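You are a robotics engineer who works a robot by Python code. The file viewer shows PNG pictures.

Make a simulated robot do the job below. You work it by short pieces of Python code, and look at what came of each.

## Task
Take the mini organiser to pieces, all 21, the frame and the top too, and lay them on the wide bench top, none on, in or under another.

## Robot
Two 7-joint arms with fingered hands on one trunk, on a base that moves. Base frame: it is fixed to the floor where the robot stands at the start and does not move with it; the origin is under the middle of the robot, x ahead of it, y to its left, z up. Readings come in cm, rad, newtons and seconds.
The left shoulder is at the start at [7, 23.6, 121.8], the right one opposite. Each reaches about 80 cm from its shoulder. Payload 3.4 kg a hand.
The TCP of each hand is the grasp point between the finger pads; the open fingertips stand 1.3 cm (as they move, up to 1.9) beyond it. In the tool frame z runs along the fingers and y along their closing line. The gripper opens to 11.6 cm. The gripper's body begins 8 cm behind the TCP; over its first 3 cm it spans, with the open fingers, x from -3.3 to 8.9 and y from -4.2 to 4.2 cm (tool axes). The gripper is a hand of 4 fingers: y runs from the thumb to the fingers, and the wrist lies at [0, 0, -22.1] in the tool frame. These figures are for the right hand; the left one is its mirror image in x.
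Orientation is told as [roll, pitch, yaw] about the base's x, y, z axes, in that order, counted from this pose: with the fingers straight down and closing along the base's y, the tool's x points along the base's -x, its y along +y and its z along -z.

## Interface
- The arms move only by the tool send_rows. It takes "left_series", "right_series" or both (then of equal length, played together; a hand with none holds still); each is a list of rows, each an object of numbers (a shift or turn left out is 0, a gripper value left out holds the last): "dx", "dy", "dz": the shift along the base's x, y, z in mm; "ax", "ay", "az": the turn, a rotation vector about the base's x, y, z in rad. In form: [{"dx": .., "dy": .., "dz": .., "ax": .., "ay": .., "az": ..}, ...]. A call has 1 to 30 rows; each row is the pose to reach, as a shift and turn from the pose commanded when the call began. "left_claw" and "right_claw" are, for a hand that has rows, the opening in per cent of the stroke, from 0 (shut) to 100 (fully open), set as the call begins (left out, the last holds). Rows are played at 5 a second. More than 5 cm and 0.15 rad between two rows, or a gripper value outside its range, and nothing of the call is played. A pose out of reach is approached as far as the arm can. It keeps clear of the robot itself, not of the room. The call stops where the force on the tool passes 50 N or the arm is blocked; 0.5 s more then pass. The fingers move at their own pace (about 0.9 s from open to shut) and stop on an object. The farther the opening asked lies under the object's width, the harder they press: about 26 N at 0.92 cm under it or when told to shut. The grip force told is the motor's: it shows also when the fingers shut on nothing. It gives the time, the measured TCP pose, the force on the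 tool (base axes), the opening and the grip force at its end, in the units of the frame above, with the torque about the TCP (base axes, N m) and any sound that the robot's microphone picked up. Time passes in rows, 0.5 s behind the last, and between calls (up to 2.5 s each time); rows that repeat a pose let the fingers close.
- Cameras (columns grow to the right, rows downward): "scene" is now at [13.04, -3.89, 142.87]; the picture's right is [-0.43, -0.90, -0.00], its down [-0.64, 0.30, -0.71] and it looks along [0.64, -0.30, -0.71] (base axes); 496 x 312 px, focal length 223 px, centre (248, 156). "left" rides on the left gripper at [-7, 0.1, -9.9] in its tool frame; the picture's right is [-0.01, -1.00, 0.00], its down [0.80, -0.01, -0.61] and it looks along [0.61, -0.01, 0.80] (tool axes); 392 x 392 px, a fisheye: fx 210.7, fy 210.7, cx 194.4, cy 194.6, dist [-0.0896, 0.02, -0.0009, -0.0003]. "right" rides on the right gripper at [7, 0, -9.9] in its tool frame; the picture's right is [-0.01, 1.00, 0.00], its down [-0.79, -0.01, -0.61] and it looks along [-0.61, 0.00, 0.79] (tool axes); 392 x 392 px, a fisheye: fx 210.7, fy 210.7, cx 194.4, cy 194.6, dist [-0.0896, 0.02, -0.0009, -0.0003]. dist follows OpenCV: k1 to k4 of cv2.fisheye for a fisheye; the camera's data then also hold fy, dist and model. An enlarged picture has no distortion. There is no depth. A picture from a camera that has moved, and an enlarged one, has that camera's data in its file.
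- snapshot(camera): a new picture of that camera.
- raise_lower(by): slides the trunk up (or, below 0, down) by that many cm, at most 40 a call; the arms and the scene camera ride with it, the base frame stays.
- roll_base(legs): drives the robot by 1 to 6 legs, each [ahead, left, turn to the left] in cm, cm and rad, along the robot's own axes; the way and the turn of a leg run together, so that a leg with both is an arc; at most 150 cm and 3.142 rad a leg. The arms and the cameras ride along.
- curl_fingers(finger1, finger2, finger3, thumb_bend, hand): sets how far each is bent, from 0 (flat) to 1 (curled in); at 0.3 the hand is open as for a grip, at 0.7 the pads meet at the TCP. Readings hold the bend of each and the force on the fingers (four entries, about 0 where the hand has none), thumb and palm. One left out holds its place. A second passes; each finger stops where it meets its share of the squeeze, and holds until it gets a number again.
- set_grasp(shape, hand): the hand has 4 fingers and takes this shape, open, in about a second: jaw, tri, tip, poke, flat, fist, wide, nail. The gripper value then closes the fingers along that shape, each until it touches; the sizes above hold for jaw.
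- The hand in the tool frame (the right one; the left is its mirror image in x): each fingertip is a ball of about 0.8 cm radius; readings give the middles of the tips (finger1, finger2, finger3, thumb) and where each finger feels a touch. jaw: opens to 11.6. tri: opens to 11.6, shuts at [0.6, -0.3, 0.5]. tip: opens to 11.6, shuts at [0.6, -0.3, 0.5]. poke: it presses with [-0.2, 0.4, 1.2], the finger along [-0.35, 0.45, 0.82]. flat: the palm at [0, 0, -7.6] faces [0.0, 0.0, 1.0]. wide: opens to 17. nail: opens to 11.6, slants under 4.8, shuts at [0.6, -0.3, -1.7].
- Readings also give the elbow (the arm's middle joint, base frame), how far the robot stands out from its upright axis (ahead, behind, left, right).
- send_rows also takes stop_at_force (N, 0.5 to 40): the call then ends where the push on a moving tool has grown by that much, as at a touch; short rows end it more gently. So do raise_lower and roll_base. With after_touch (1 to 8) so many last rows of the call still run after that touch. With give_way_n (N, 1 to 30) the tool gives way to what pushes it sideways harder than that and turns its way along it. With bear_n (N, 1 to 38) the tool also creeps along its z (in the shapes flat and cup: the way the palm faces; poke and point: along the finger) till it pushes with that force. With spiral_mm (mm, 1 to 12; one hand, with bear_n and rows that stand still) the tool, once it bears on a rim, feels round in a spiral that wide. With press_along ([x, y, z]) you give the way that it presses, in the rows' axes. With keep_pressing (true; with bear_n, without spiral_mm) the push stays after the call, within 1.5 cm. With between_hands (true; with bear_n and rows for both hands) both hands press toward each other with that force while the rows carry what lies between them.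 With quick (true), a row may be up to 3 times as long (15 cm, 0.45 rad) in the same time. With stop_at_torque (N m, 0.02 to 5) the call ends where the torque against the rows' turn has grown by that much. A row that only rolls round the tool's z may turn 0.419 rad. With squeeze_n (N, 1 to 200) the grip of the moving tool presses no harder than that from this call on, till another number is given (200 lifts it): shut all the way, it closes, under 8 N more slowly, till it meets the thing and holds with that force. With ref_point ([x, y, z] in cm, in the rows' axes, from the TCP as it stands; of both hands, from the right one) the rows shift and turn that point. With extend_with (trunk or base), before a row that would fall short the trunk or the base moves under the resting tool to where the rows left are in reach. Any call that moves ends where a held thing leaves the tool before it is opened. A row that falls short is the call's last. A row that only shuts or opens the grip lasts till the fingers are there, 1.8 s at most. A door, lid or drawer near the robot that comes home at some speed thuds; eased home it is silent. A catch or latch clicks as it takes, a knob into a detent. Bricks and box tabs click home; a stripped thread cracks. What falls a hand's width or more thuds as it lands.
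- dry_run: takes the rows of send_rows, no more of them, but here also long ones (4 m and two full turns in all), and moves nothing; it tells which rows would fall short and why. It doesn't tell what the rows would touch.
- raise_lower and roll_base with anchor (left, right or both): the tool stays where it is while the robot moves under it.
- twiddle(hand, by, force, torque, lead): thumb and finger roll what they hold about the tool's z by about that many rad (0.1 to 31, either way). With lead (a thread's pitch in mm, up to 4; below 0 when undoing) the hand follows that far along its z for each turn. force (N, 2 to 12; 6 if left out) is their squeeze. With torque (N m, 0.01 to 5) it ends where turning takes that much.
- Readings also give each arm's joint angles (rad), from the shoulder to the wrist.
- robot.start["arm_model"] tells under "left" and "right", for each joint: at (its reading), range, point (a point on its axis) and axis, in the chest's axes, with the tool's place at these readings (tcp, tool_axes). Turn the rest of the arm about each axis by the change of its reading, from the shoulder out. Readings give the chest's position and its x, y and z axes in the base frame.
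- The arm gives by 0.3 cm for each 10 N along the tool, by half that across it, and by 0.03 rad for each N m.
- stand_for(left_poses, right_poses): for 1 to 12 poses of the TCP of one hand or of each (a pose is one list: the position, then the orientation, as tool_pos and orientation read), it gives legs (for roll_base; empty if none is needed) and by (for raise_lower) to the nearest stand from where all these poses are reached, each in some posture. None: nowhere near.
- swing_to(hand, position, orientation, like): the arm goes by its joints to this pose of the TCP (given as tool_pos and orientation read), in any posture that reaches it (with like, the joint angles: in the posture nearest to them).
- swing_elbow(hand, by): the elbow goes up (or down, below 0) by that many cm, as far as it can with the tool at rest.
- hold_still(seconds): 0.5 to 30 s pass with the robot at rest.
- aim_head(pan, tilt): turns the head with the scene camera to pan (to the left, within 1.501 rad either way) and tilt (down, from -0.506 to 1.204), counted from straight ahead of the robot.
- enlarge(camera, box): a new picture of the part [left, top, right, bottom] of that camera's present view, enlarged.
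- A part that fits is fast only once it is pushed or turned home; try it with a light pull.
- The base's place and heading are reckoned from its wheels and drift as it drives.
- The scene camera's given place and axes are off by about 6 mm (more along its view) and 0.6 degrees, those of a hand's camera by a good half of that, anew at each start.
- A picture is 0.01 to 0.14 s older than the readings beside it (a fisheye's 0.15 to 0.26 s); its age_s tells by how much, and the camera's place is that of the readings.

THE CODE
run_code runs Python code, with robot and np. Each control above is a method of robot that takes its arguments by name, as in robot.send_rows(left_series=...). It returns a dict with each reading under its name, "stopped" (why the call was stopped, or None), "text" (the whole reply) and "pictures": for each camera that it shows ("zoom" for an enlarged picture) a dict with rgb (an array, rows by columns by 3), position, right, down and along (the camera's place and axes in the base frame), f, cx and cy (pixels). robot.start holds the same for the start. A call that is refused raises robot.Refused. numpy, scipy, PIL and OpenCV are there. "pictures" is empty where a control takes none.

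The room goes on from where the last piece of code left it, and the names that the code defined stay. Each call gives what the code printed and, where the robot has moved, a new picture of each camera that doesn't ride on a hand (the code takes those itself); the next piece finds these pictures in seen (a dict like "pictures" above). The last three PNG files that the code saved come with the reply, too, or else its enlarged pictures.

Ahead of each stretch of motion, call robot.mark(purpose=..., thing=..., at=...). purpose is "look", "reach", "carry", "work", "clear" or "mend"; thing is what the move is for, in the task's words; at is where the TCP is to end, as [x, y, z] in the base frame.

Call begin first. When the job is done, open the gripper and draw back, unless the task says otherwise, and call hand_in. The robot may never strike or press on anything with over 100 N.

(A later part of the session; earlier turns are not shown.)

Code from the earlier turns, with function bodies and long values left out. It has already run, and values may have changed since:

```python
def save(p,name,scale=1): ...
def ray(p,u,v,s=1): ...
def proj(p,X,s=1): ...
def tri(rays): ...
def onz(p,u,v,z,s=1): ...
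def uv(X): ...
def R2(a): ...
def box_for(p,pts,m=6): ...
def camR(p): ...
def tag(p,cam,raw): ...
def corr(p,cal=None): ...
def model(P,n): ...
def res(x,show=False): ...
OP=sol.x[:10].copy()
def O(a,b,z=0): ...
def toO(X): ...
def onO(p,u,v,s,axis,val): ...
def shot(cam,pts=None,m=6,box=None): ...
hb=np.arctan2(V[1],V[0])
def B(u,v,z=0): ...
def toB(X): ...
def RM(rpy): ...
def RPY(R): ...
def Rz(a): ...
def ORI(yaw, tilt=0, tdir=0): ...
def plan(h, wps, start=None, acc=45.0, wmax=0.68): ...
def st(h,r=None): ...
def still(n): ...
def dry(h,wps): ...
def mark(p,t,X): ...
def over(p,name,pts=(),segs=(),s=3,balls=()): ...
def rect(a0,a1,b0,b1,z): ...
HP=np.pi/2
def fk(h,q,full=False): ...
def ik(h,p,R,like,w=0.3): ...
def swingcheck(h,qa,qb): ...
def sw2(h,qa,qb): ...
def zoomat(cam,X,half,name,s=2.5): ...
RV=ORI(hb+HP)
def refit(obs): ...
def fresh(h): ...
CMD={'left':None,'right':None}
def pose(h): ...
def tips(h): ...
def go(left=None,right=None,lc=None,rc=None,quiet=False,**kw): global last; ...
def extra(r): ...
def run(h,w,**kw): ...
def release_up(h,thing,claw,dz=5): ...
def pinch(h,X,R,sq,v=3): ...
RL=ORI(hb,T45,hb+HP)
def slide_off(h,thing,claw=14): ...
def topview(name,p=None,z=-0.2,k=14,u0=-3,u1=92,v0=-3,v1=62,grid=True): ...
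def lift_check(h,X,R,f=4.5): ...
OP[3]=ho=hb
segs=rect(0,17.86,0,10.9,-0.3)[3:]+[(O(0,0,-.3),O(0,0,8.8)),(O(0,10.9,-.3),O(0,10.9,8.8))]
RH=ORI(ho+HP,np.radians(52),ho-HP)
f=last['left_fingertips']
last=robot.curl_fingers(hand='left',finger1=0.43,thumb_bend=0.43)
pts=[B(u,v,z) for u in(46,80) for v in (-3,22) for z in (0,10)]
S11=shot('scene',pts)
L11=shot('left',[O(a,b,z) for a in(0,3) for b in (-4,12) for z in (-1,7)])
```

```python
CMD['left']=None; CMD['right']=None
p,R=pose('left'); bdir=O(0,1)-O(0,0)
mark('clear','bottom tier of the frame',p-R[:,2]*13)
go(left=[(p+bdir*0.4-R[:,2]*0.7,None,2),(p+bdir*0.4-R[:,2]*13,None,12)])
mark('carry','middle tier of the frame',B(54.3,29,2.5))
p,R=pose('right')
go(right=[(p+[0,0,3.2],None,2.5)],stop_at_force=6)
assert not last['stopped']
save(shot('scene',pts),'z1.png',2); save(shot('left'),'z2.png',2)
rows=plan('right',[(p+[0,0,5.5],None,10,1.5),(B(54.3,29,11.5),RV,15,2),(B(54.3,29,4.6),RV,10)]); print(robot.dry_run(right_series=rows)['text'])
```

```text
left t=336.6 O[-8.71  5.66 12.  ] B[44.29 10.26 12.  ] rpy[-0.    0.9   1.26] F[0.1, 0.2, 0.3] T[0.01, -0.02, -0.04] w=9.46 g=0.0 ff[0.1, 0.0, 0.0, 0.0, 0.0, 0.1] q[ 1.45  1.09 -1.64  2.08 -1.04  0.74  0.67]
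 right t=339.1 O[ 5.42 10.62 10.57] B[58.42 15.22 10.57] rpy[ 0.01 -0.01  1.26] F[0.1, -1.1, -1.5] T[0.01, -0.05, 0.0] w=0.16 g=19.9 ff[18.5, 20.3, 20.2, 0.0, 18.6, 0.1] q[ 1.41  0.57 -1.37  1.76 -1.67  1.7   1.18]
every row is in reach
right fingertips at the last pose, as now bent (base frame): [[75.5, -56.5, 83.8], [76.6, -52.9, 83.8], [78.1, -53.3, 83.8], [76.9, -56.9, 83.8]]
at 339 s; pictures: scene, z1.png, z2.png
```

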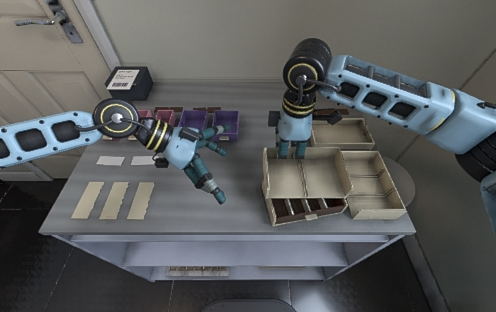

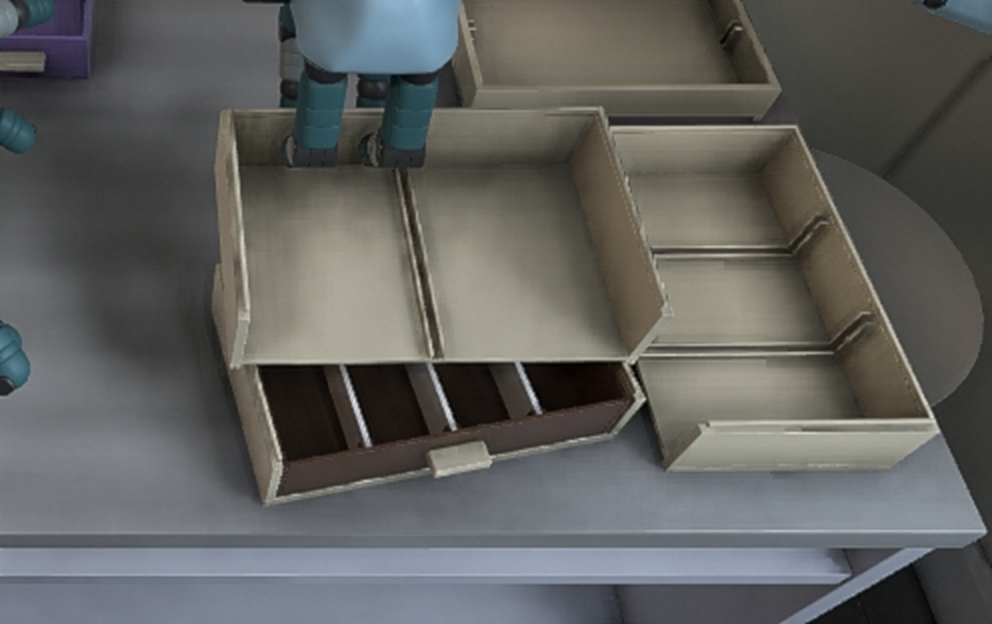

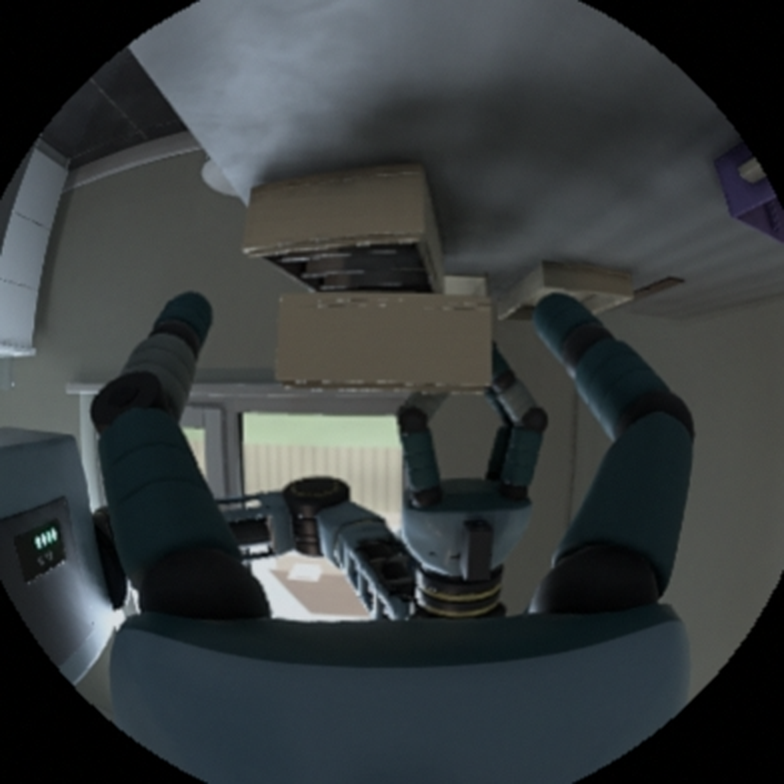

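```python
go(right=rows)
pts=[B(u,v,z) for u in(40,80) for v in (0,38) for z in (0,8)]
save(shot('scene',pts),'z1.png',2.5); save(shot('left'),'z2.png',2); save(shot('right'),'z3.png',2)
```

```text
right t=342.3 O[ 1.35 24.56  4.31] B[54.35 29.16  4.31] rpy[ 0.   -0.    1.26] F[0.5, -0.1, -1.7] T[0.05, -0.06, -0.01] w=0.16 g=19.7 ff[18.5, 19.8, 20.0, 0.0, 18.1, 0.1] q[ 1.42  0.04 -1.45  0.74 -1.76  1.53  0.68]
at 342 s; pictures: scene, z1.png, z2.png, z3.png
```

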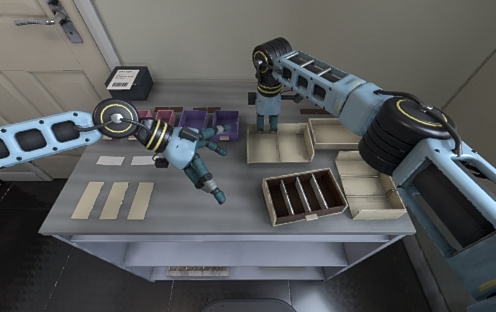

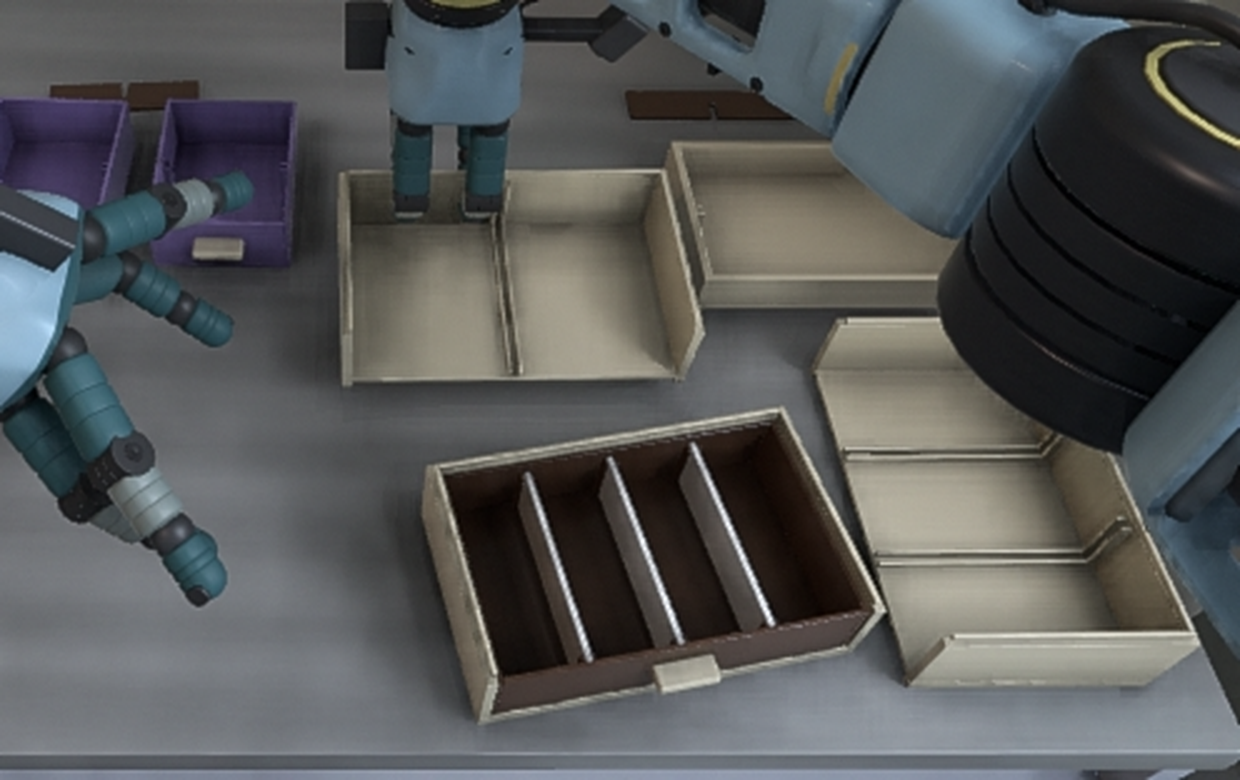

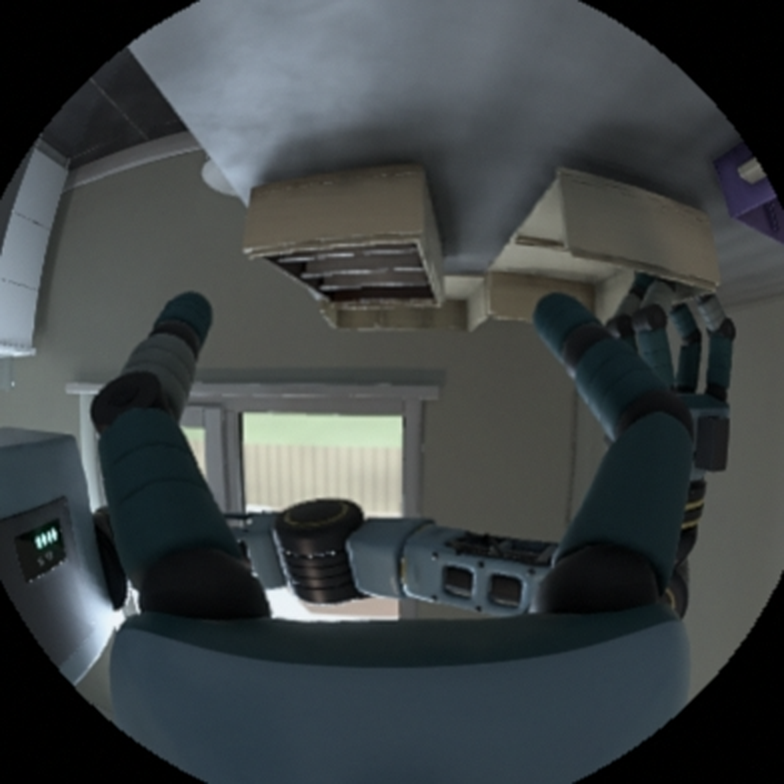

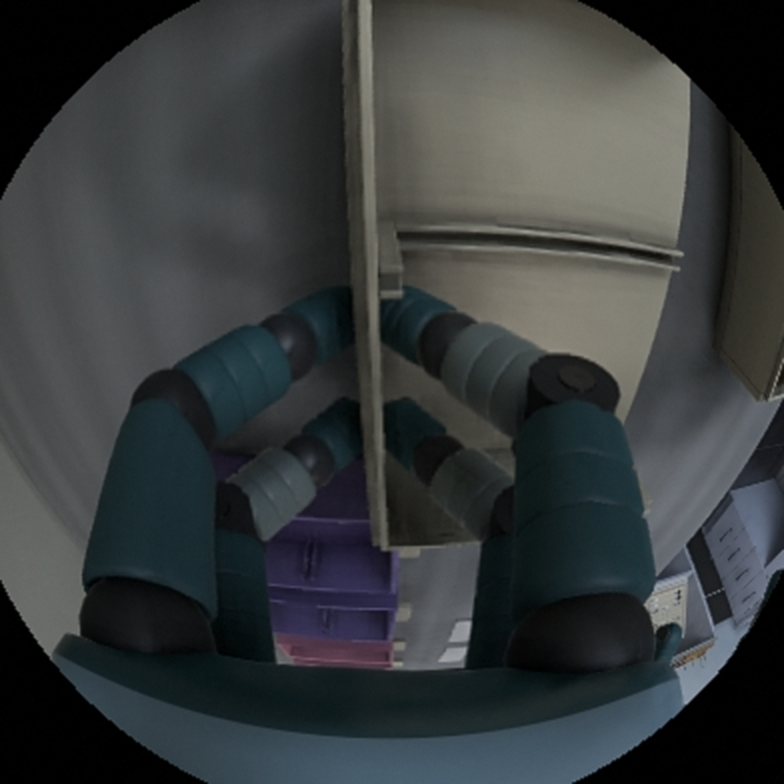

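```python
go(right=[(B(54.3,29,1.6),RV,1.5)],stop_at_force=3.0)
p,R=pose('right'); assert toB(p)[2]<2.9
mark('clear','middle tier of the frame',B(80,13,15))
go(right=still(1)+plan('right',[(p+[0,0,7],None,10,2.5),(B(80,13,15),RV,22)]),rc=16)
pts=[B(u,v,z) for u in(51,75) for v in (0,17) for z in (0,5)]
S12=shot('scene',pts); save(S12,'z1.png',3)
R12=shot('right',pts); save(R12,'z2.png',2.5)
L12=shot('left',pts); save(L12,'z3.png',2.5)
```

```text
>> ['stopped in row 9 (right hand): the force on the tool changed by as much as was asked; the commanded pose now l']
 right t=344.7 O[ 1.32 24.53  2.32] B[54.32 29.13  2.32] rpy[ 0.   -0.    1.26] F[-1.4, -0.5, -1.8] T[-0.02, 0.05, 0.01] w=0.16 g=19.7 ff[18.6, 20.3, 20.2, 0.0, 18.5, 0.1] q[ 1.39  0.03 -1.46  0.71 -1.77  1.5   0.67]
 right t=349.7 O[27.12  8.64 14.99] B[80.12 13.24 14.99] rpy[ 0.   -0.    1.26] F[-0.1, -0.2, -0.2] T[0.03, 0.03, -0.03] w=2.86 g=0.1 ff[0.0, 0.0, 0.0, 0.1, 0.0, 0.0] q[ 1.44  1.21 -1.26  1.94 -1.54  1.76  0.73]
at 350 s; pictures: scene, z1.png, z2.png, z3.png
```

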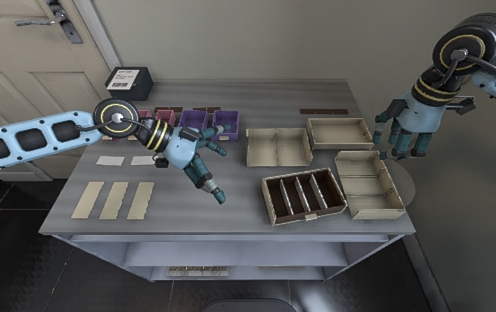

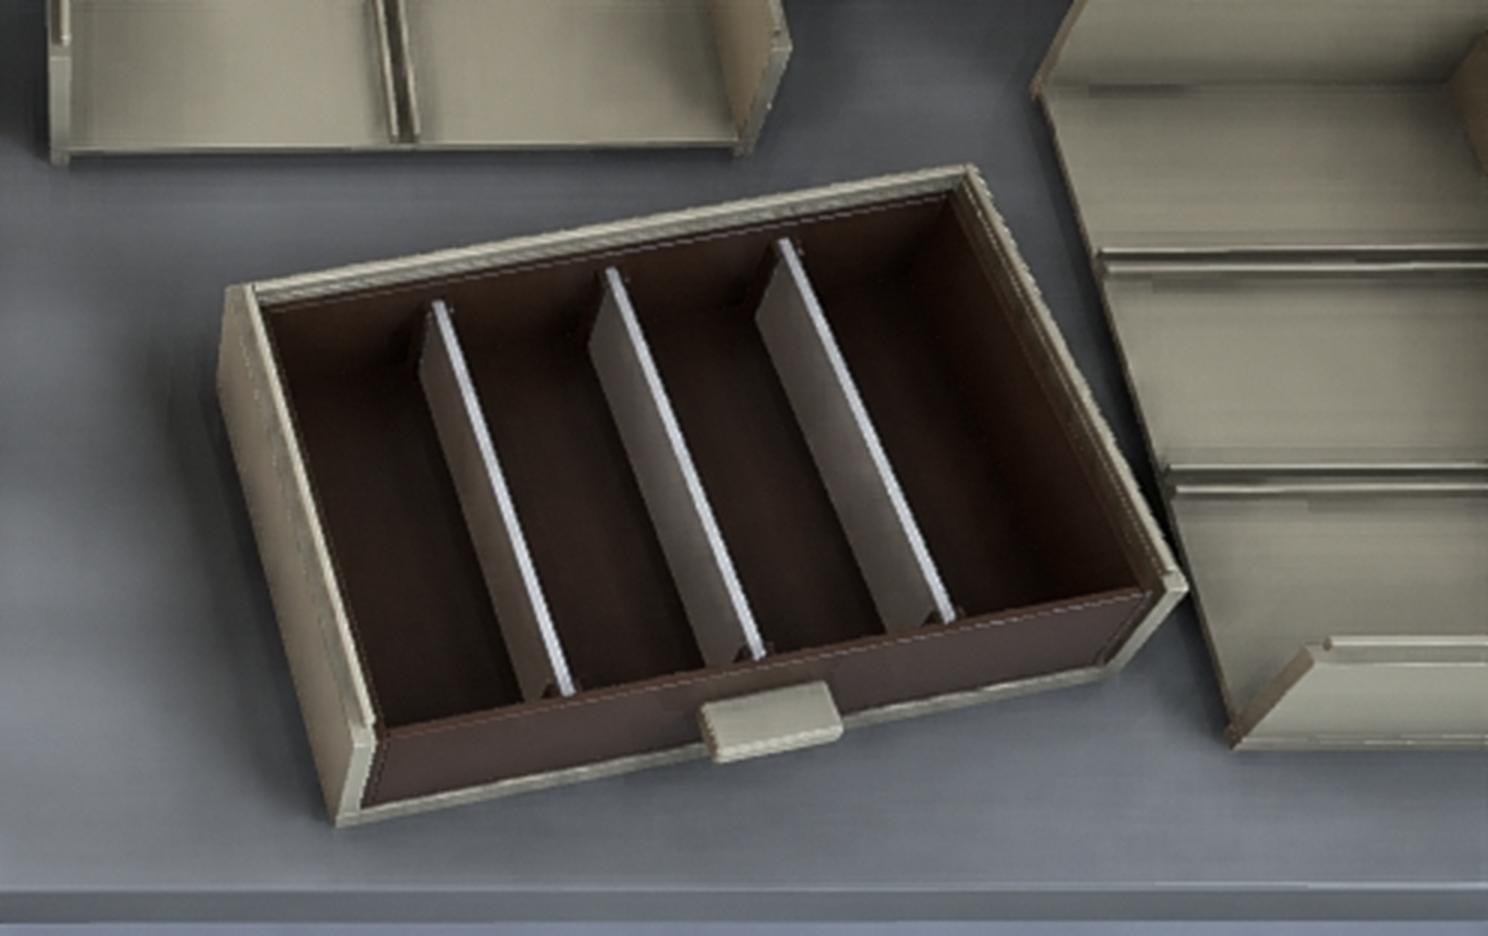

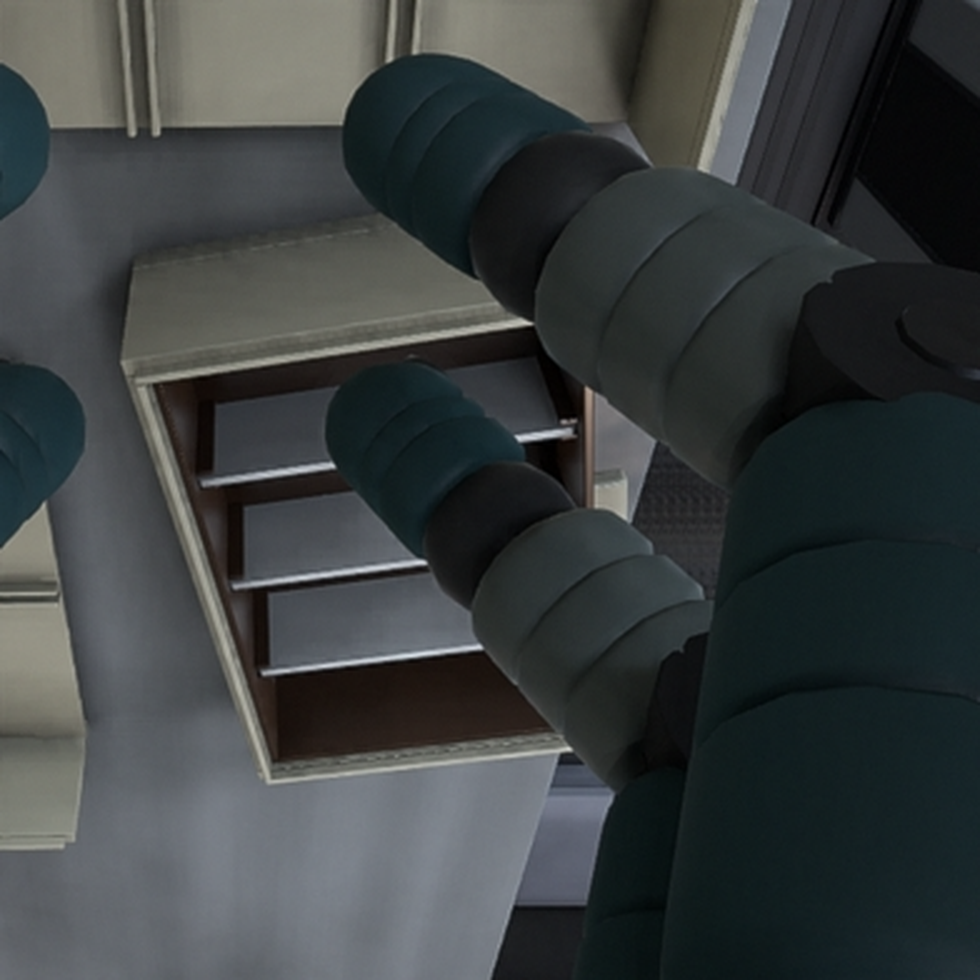

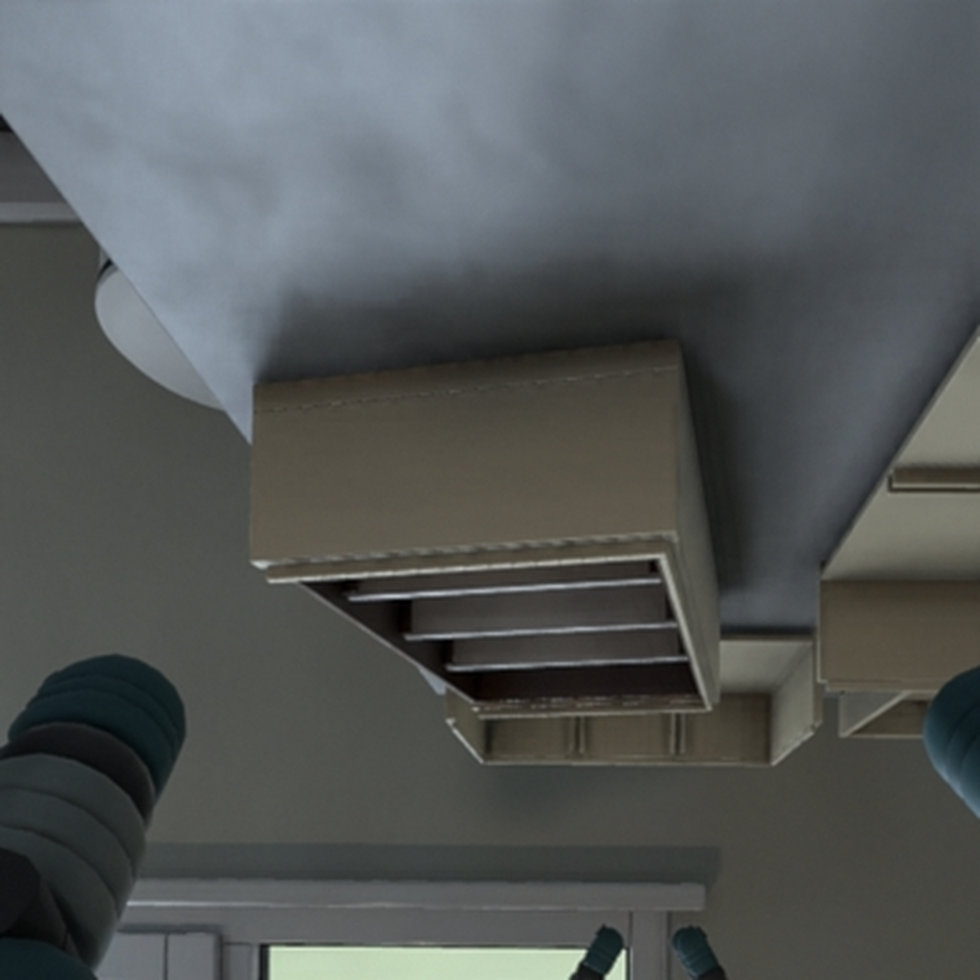

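```python
OP[3]+=0.17
ho=refit([(S12,3,[((0,0,4.6),(355,745)),((17.86,0,4.6),(1187,587)),((0,10.9,4.6),(227,288)),((17.86,10.9,4.6),(977,165)),((0,0,0),(338,826)),((17.86,0,0),(1117,674))]),(R12,2.5,[((17.86,10.9,4.6),(121,362)),((17.86,10.9,0),(134,262))])])
RO=ORI(ho+HP); RC=ORI(ho)
print(ho-hb,[toB(O(a,b)) for a,b in [(0,0),(17.9,0),(17.9,10.9),(0,10.9)]])
for n,a,b,c in [('d1 back',(437,303),(263,672),(660,578)),('d2 back',(610,270),(234,585),(680,623)),('d3 back',(783,241),(201,483),(688,659))]:
    X,e=tri([ray(corr(S12),*a,3),ray(corr(R12),*b,2.5)]); print(n,toO(X),e, toO(tri([ray(corr(S12),*a,3),ray(corr(L12),*c,2.5)])[0]))
for n,(u,v) in dict(d1=(570,692),d2=(760,655),d3=(949,620)).items(): print(n,onO(S12,u,v,3,2,3.9))
for n,(u,v) in dict(hl=(703,705),hr=(826,682),tl=(385,738),tr=(1145,596),bl=(362,806)).items(): print(n,onO(S12,u,v,3,1,0.0))
mark('reach','left divider of the brown drawer',O(4.8,5.2,3.1))
run('left',[(O(-3,5.3,13),ORI(ho+0.6,0.3,ho-HP),20,3),(O(4.8,5.2,10.5),RC,20,2.5),(O(4.8,5.2,6.6),RC,8)],lc=9)
print(last['left_shape'],last['left_fingertips'])
segs=[(O(a,0.4,3.6),O(a,10,3.6)) for a in (4.85,8.93,13.0)]+rect(0,17.86,0,10.9,4.3)
pts=[O(a,b,z) for a in(-1,11) for b in (0,11) for z in (3,8)]
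over(shot('left',pts),'z1.png',segs=segs,balls=tips('left'),s=2.5)
over(shot('scene',pts),'z2.png',segs=segs,balls=tips('left'),s=2)
```

```text
shift [ 1.62 -3.62  0.  ] 0.023 res [0.01 0.13 0.1  0.13 0.08 0.07 0.2  0.07]
0.19298378285185983 [array([55.21,  1.31,  0.  ]), array([72.78,  4.74,  0.  ]), array([70.69, 15.44,  0.  ]), array([53.12, 12.  ,  0.  ])]
d1 back [ 4.7  10.04  3.72] [0.01, 0.01] [ 4.78 10.17  3.31]
d2 back [ 8.85 10.12  3.7 ] [0.02, 0.02] [ 8.97 10.31  3.32]
d3 back [13.03 10.14  3.68] [0.0, 0.0] [13.12 10.22  3.43]
d1 [4.71 0.5  3.9 ]
d2 [8.8  0.52 3.9 ]
d3 [12.92  0.51  3.9 ]
hl [7.54 0.   3.13]
hr [10.23  0.    3.1 ]
tl [0.6  0.   4.65]
tr [16.82  0.    4.53]
bl [0.48 0.   1.05]
 left t=354.0 O[4.93 5.07 6.56] B[59.08  7.23  6.56] rpy[-0.   -0.   -0.13] F[0.0, -0.4, 0.5] T[0.0, 0.0, 0.02] w=1.52 g=0.0 ff[0.1, 0.0, 0.0, 0.1, 0.0, 0.0] q[ 1.71 -0.02 -1.81  1.57 -1.43  1.33  0.17]
wide [[-1.92, 1.41, 0.53], [1.9, 1.59, 0.51], [1.88, -1.59, 0.53], [-1.9, -1.49, 0.39]]
at 354 s; pictures: scene, z1.png, z2.png
```

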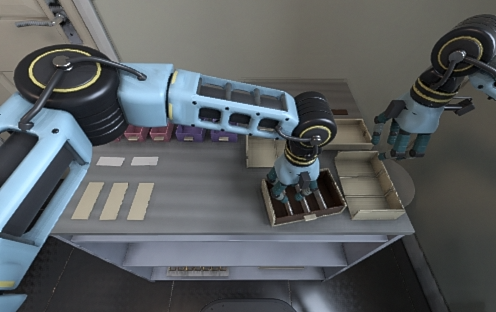

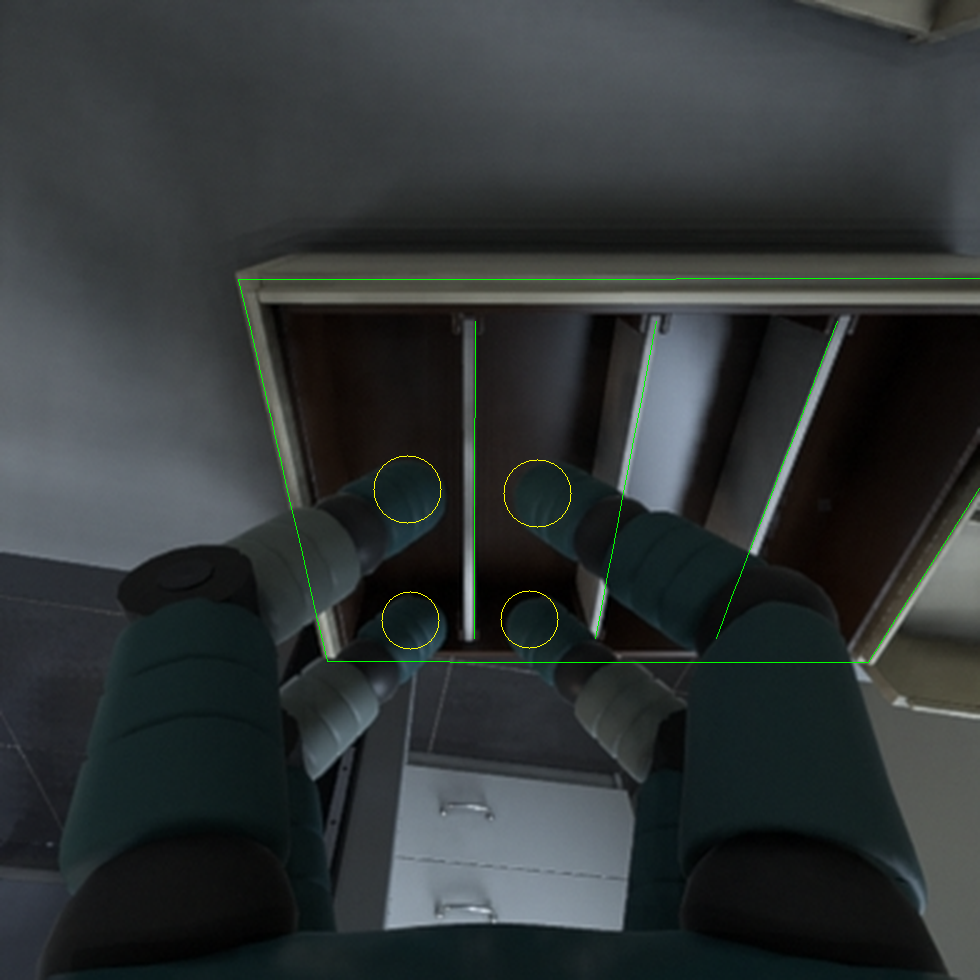

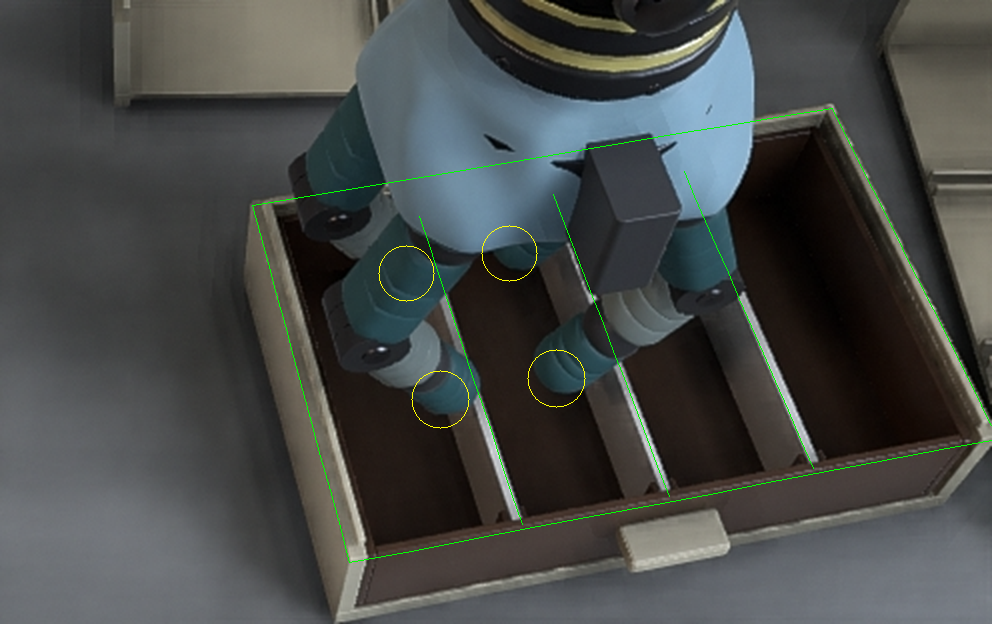

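```python
pinch('left',O(4.58,5.25,2.95),RC,12)
mark('carry','left divider of the brown drawer',B(26.7,21.2,1.95))
lift_check('left',O(4.58,5.25,6.6),RC)
pts=[O(a,b,z) for a in(-2,18) for b in (-1,11) for z in (0,9)]
save(shot('scene',pts),'z1.png',2)
for u in (26.7,37.5): dry('left',[(O(4.58,5.25,10),RC),(B(u+1,21.2,7),RL),(B(u,21.2,1.95),RL)])
```

```text
left t=356.0 O[4.47 5.25 2.91] B[58.59  7.31  2.91] rpy[ 0.   -0.   -0.13] F[-0.1, 0.5, -0.5] T[0.01, -0.02, -0.03] w=1.52 g=0.0 ff[0.0, 0.1, 0.0, 0.0, 0.0, 0.0] q[ 1.65 -0.03 -1.87  1.55 -1.49  1.27  0.17]
  >> ['left_mean force: [-0.07, -0.27, 0.28]', 'right_mean force: [0.1, -0.01, 0.06]']
 left t=357.3 O[4.49 5.24 2.89] B[58.61  7.31  2.89] rpy[-0.   -0.   -0.13] F[-1.2, -0.3, -0.1] T[0.01, -0.01, 0.0] w=0.04 g=12.1 ff[11.0, 10.7, 11.5, 0.1, 10.5, 0.0] q[ 1.65 -0.03 -1.87  1.55 -1.49  1.27  0.17]
[[-1.9, 0.62, 0.4], [1.9, 0.54, 0.39], [1.88, -0.68, 0.32], [-1.96, -0.74, 0.39]] [[-1.91, 0.16, 0.4], [1.91, 0.1, 0.43], [1.95, -0.23, 0.47], [-1.92, -0.15, 0.41]]
 left t=359.4 O[4.55 5.22 6.5 ] B[58.68  7.3   6.5 ] rpy[-0.   -0.   -0.13] F[0.6, -0.1, -0.2] T[0.01, -0.02, -0.02] w=0.03 g=11.7 ff[10.8, 11.2, 11.3, 0.0, 10.7, 0.1] q[ 1.71 -0.01 -1.81  1.58 -1.44  1.33  0.17]
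left every row is in reach
left fingertips at the last pose, as now bent (base frame): [[79.7, -26.0, 81.7], [76.1, -24.8, 81.7], [75.8, -25.7, 80.8], [79.4, -26.9, 80.8]]
left every row is in reach
left fingertips at the last pose, as now bent (base frame): [[76.3, -36.3, 81.7], [72.7, -35.1, 81.7], [72.4, -35.9, 80.8], [76.0, -37.1, 80.8]]
at 359 s; pictures: scene, z1.png
```

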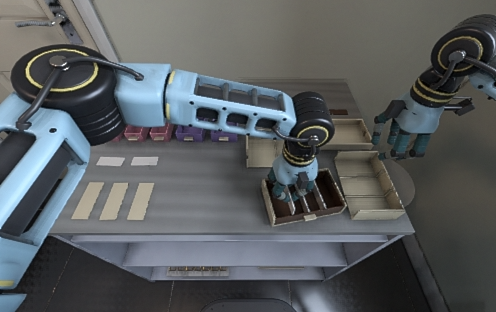

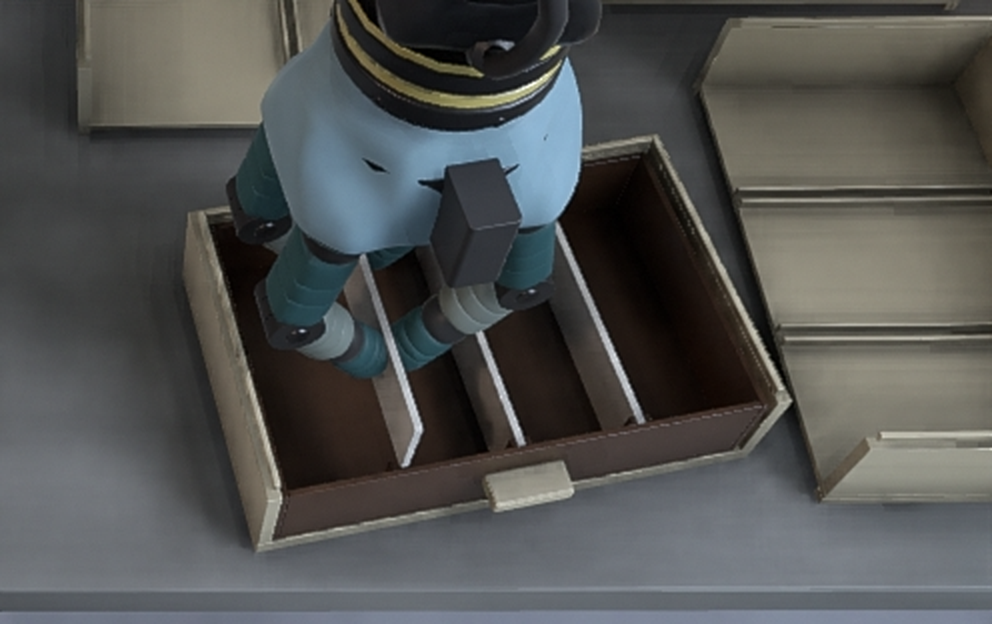

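```python
run('left',[(O(4.58,5.25,10.5),RC,12,1.5),(B(42,13,10.5),ORI(hb,0.2,hb+HP),23,5),(B(28,21.2,7),RL,23,3),(B(26.7,21.2,1.95),RL,7)])
save(shot('left'),'z1.png',2)
slide_off('left','left divider of the brown drawer',claw=9)
mark('reach','middle divider of the brown drawer',O(8.72,5.25,2.95))
run('left',[(B(44,13,11),ORI(hb+0.1,0.15,hb+HP),23,6),(O(8.72,5.25,10.5),RC,23,2.5),(O(8.72,5.25,6.4),RC,8)])
pts=[O(a,b,z) for a in(3,15) for b in (0,11) for z in (3,8)]
over(shot('left',pts),'z2.png',segs=segs,balls=tips('left'),s=2)
topview('z3.png')
```

```text
left t=363.1 O[-24.28  24.86   1.89] B[26.62 21.05  1.89] rpy[ 0.78 -0.   -0.32] F[0.5, -0.5, -1.0] T[0.01, 0.03, 0.02] w=0.0 g=12.3 ff[9.9, 11.1, 11.3, 0.0, 9.9, 0.0] q[ 1.66  0.23 -2.2   1.3  -1.71  1.69 -0.51]
 left t=368.2 O[8.67 5.21 6.33] B[62.72  8.08  6.33] rpy[ 0.   -0.01 -0.13] F[0.0, 0.8, 0.2] T[-0.03, -0.02, -0.01] w=1.61 g=0.0 ff[0.0, 0.0, 0.1, 0.1, 0.1, 0.0] q[ 1.67 -0.16 -1.78  1.37 -1.44  1.37  0.13]
at 368 s; pictures: scene, z1.png, z2.png, z3.png
```

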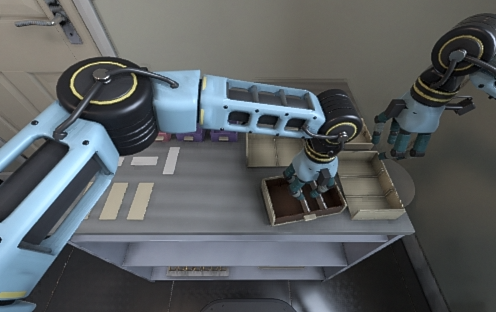

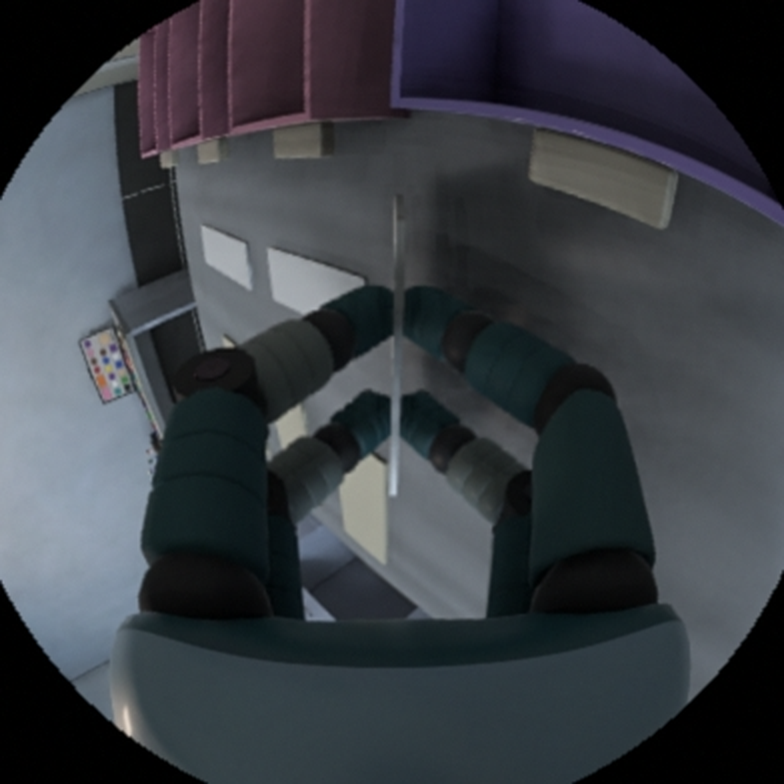

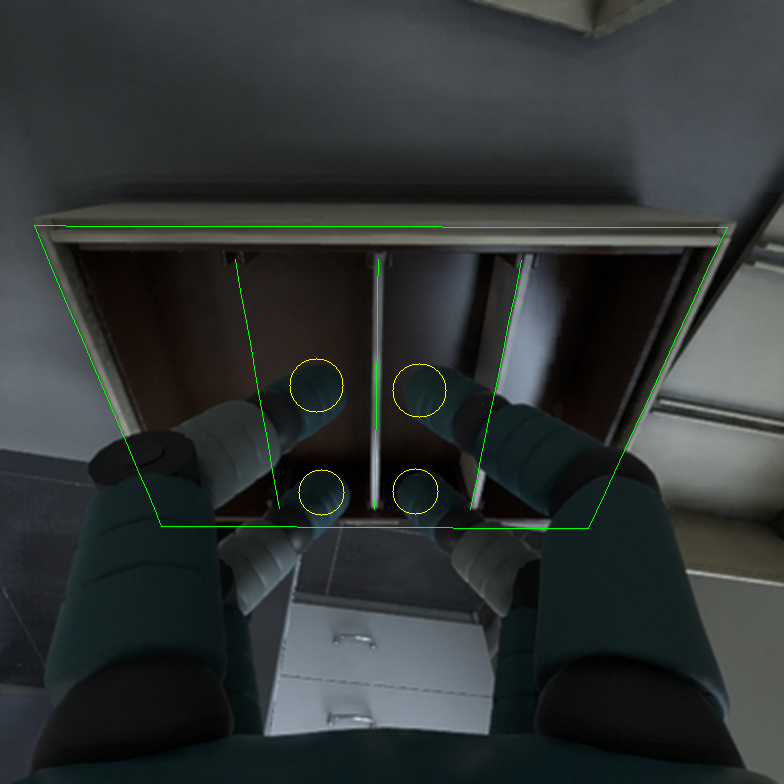

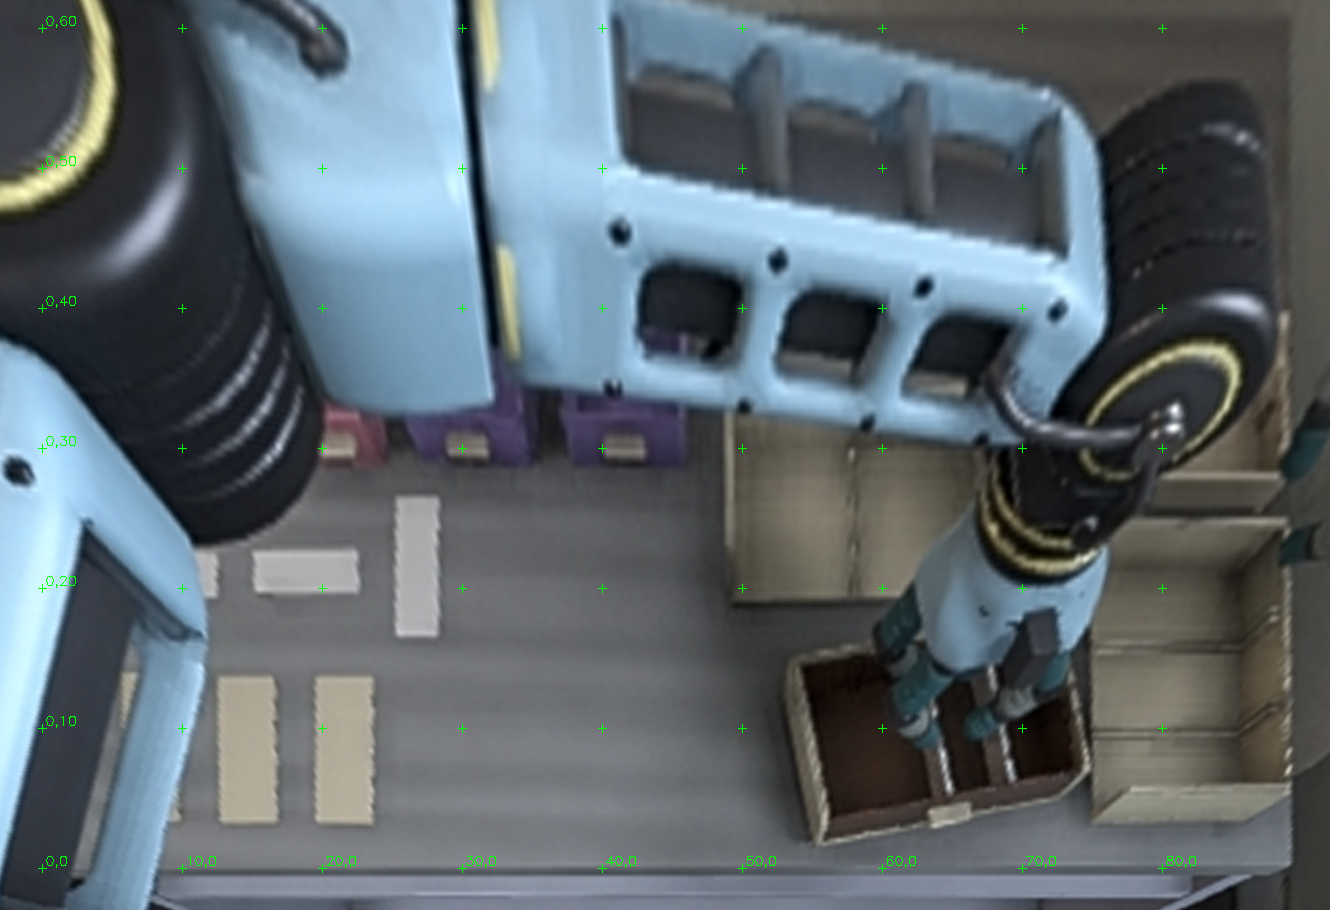

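```python
pinch('left',O(8.8,5.25,2.95),RC,12)
mark('carry','middle divider of the brown drawer',B(32.2,21,1.95))
lift_check('left',O(8.8,5.25,6.6),RC)
run('left',[(O(8.8,5.25,10.5),RC,12,1.5),(B(45,13,10.5),ORI(hb,0.2,hb+HP),23,5),(B(33.5,21.2,7),RL,23,3),(B(32.2,21.2,1.95),RL,7)])
slide_off('left','middle divider of the brown drawer',claw=9)
mark('reach','right divider of the brown drawer',O(13.0,5.25,2.95))
run('left',[(B(47,13,11.5),ORI(hb+0.1,0.15,hb+HP),23,6),(O(13.0,5.25,10.5),RC,23,2.5),(O(13.0,5.25,6.4),RC,8)])
pts=[O(a,b,z) for a in(7,19) for b in (0,11) for z in (3,8)]
over(shot('left',pts),'z2.png',segs=segs,balls=tips('left'),s=2)
topview('z3.png')
```

```text
left t=370.1 O[8.72 5.24 2.86] B[62.76  8.12  2.86] rpy[ 0.   -0.01 -0.13] F[0.5, -0.8, 1.1] T[0.01, 0.02, 0.04] w=1.61 g=0.0 ff[0.0, 0.0, 0.1, 0.1, 0.1, 0.0] q[ 1.61 -0.18 -1.84  1.35 -1.48  1.31  0.12]
  >> ['left_mean force: [-0.28, -0.36, 0.33]', 'right_mean force: [0.12, -0.19, 0.02]']
 left t=371.8 O[8.74 5.21 2.84] B[62.79  8.1   2.84] rpy[ 0.   -0.01 -0.13] F[-0.9, -0.6, 0.6] T[0.0, 0.02, 0.05] w=0.0 g=12.3 ff[11.1, 10.5, 11.8, 0.0, 10.3, 0.0] q[ 1.61 -0.18 -1.84  1.35 -1.48  1.31  0.12]
[[-1.92, 0.51, 0.42], [1.84, 0.54, 0.41], [1.93, -0.64, 0.48], [-1.91, -0.66, 0.45]] [[-1.92, 0.15, 0.43], [1.84, 0.13, 0.42], [1.91, -0.07, 0.46], [-1.93, -0.1, 0.39]]
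 left t=374.1 O[8.75 5.13 6.6 ] B[62.82  8.02  6.6 ] rpy[ 0.   -0.01 -0.13] F[-0.5, 0.7, 0.8] T[0.0, 0.04, 0.02] w=0.0 g=11.5 ff[10.6, 11.4, 11.6, 0.0, 10.5, 0.1] q[ 1.67 -0.16 -1.78  1.37 -1.43  1.37  0.12]
Traceback (most recent call last):
  File "code80", line 4, in <module>
    lift_check('left',O(8.8,5.25,6.6),RC)
    ~~~~~~~~~~^^^^^^^^^^^^^^^^^^^^^^^^^^^
  File "code58", line 5, in lift_check
    assert not last['stopped'] and min(ff[0],ff[1],ff[2],ff[4])>5 and abs(last[h+'_fingertips'][0][1]-last[h+'_fingertips'][3][1])>1.2,ff
           ^^^^^^^^^^^^^^^^^^^^^^^^^^^^^^^^^^^^^^^^^^^^^^^^^^^^^^^^^^^^^^^^^^^^^^^^^^^^^^^^^^^^^^^^^^^^^^^^^^^^^^^^^^^^^^^^^^^^^^^^^^^
AssertionError: [10.6, 11.4, 11.6, 0.0, 10.5, 0.1]
at 374 s; pictures: scene
```

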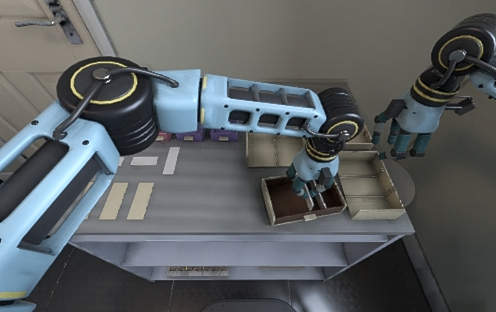

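```python
print(last['left_fingertips'],last.get('left_touch'))
pts=[O(a,b,z) for a in(2,18) for b in (-1,11) for z in (0,9)]
save(shot('scene',pts),'z1.png',2); save(shot('left'),'z2.png',2)
```

```text
[[-1.92, 0.51, 0.42], [1.93, 0.61, 0.57], [1.93, -0.64, 0.48], [-1.91, -0.66, 0.45]] [[-1.97, 0.14, 0.43], [1.96, 0.11, 0.33], [1.94, -0.07, 0.54], [-1.84, -0.29, 0.41]]
at 374 s; pictures: z1.png, z2.png
```

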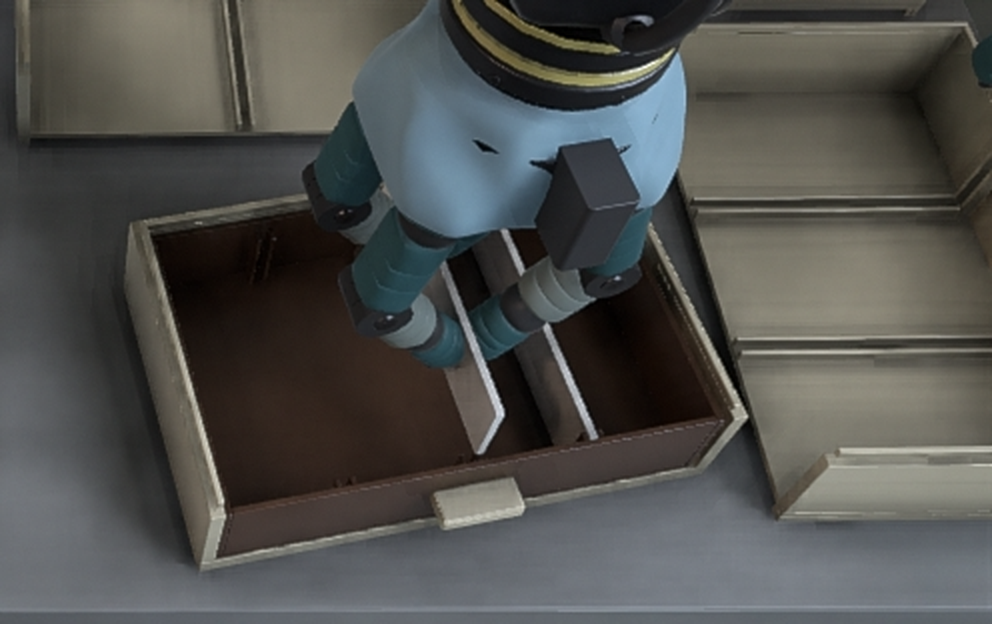

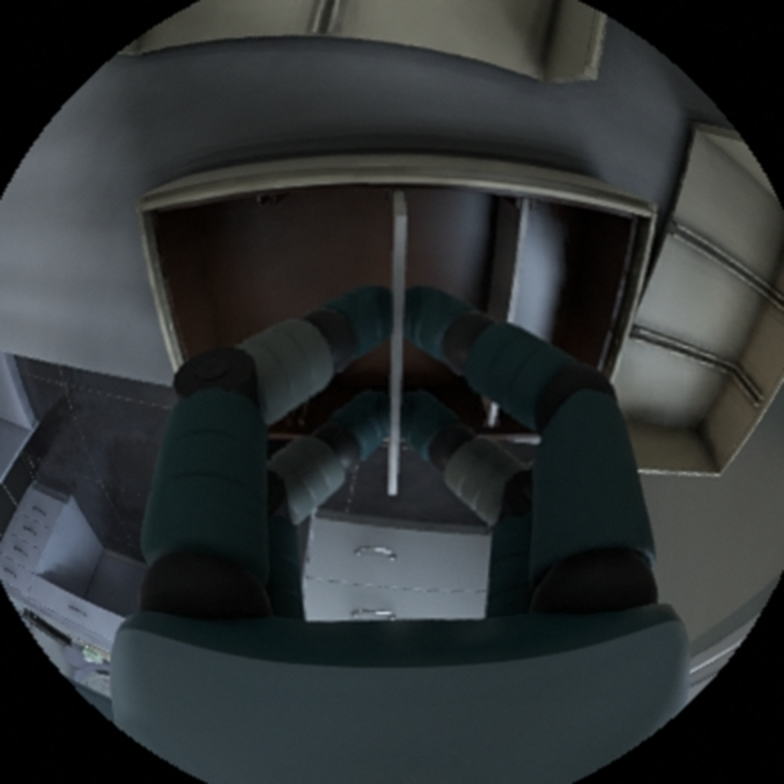

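```python
run('left',[(O(8.8,5.25,10.5),RC,12,1.5),(B(45,13,10.5),ORI(hb,0.2,hb+HP),23,5),(B(33.5,21.2,7),RL,23,3),(B(32.2,21.2,1.95),RL,7)])
slide_off('left','middle divider of the brown drawer',claw=9)
mark('reach','right divider of the brown drawer',O(13.0,5.25,2.95))
run('left',[(B(47,13,11.5),ORI(hb+0.1,0.15,hb+HP),23,6),(O(13.0,5.25,10.5),RC,23,2.5),(O(13.0,5.25,6.4),RC,8)])
pts=[O(a,b,z) for a in(7,19) for b in (0,11) for z in (3,8)]
over(shot('left',pts),'z2.png',segs=segs,balls=tips('left'),s=2)
topview('z3.png')
```

```text
left t=377.8 O[-18.82  23.97   1.91] B[32.15 21.22  1.91] rpy[ 0.78  0.   -0.32] F[-0.5, 0.0, -0.8] T[0.01, 0.01, 0.01] w=0.0 g=11.6 ff[10.5, 11.8, 11.8, 0.1, 10.5, 0.0] q[ 1.63  0.06 -2.18  1.16 -1.65  1.72 -0.5 ]
 left t=383.2 O[12.87  5.24  6.43] B[66.84  8.92  6.43] rpy[ 0.   -0.01 -0.12] F[0.3, -0.7, 0.4] T[-0.02, -0.01, 0.02] w=1.48 g=0.1 ff[0.0, 0.1, 0.1, 0.0, 0.0, 0.0] q[ 1.65 -0.33 -1.77  1.11 -1.41  1.4   0.04]
at 383 s; pictures: scene, z2.png, z3.png
```

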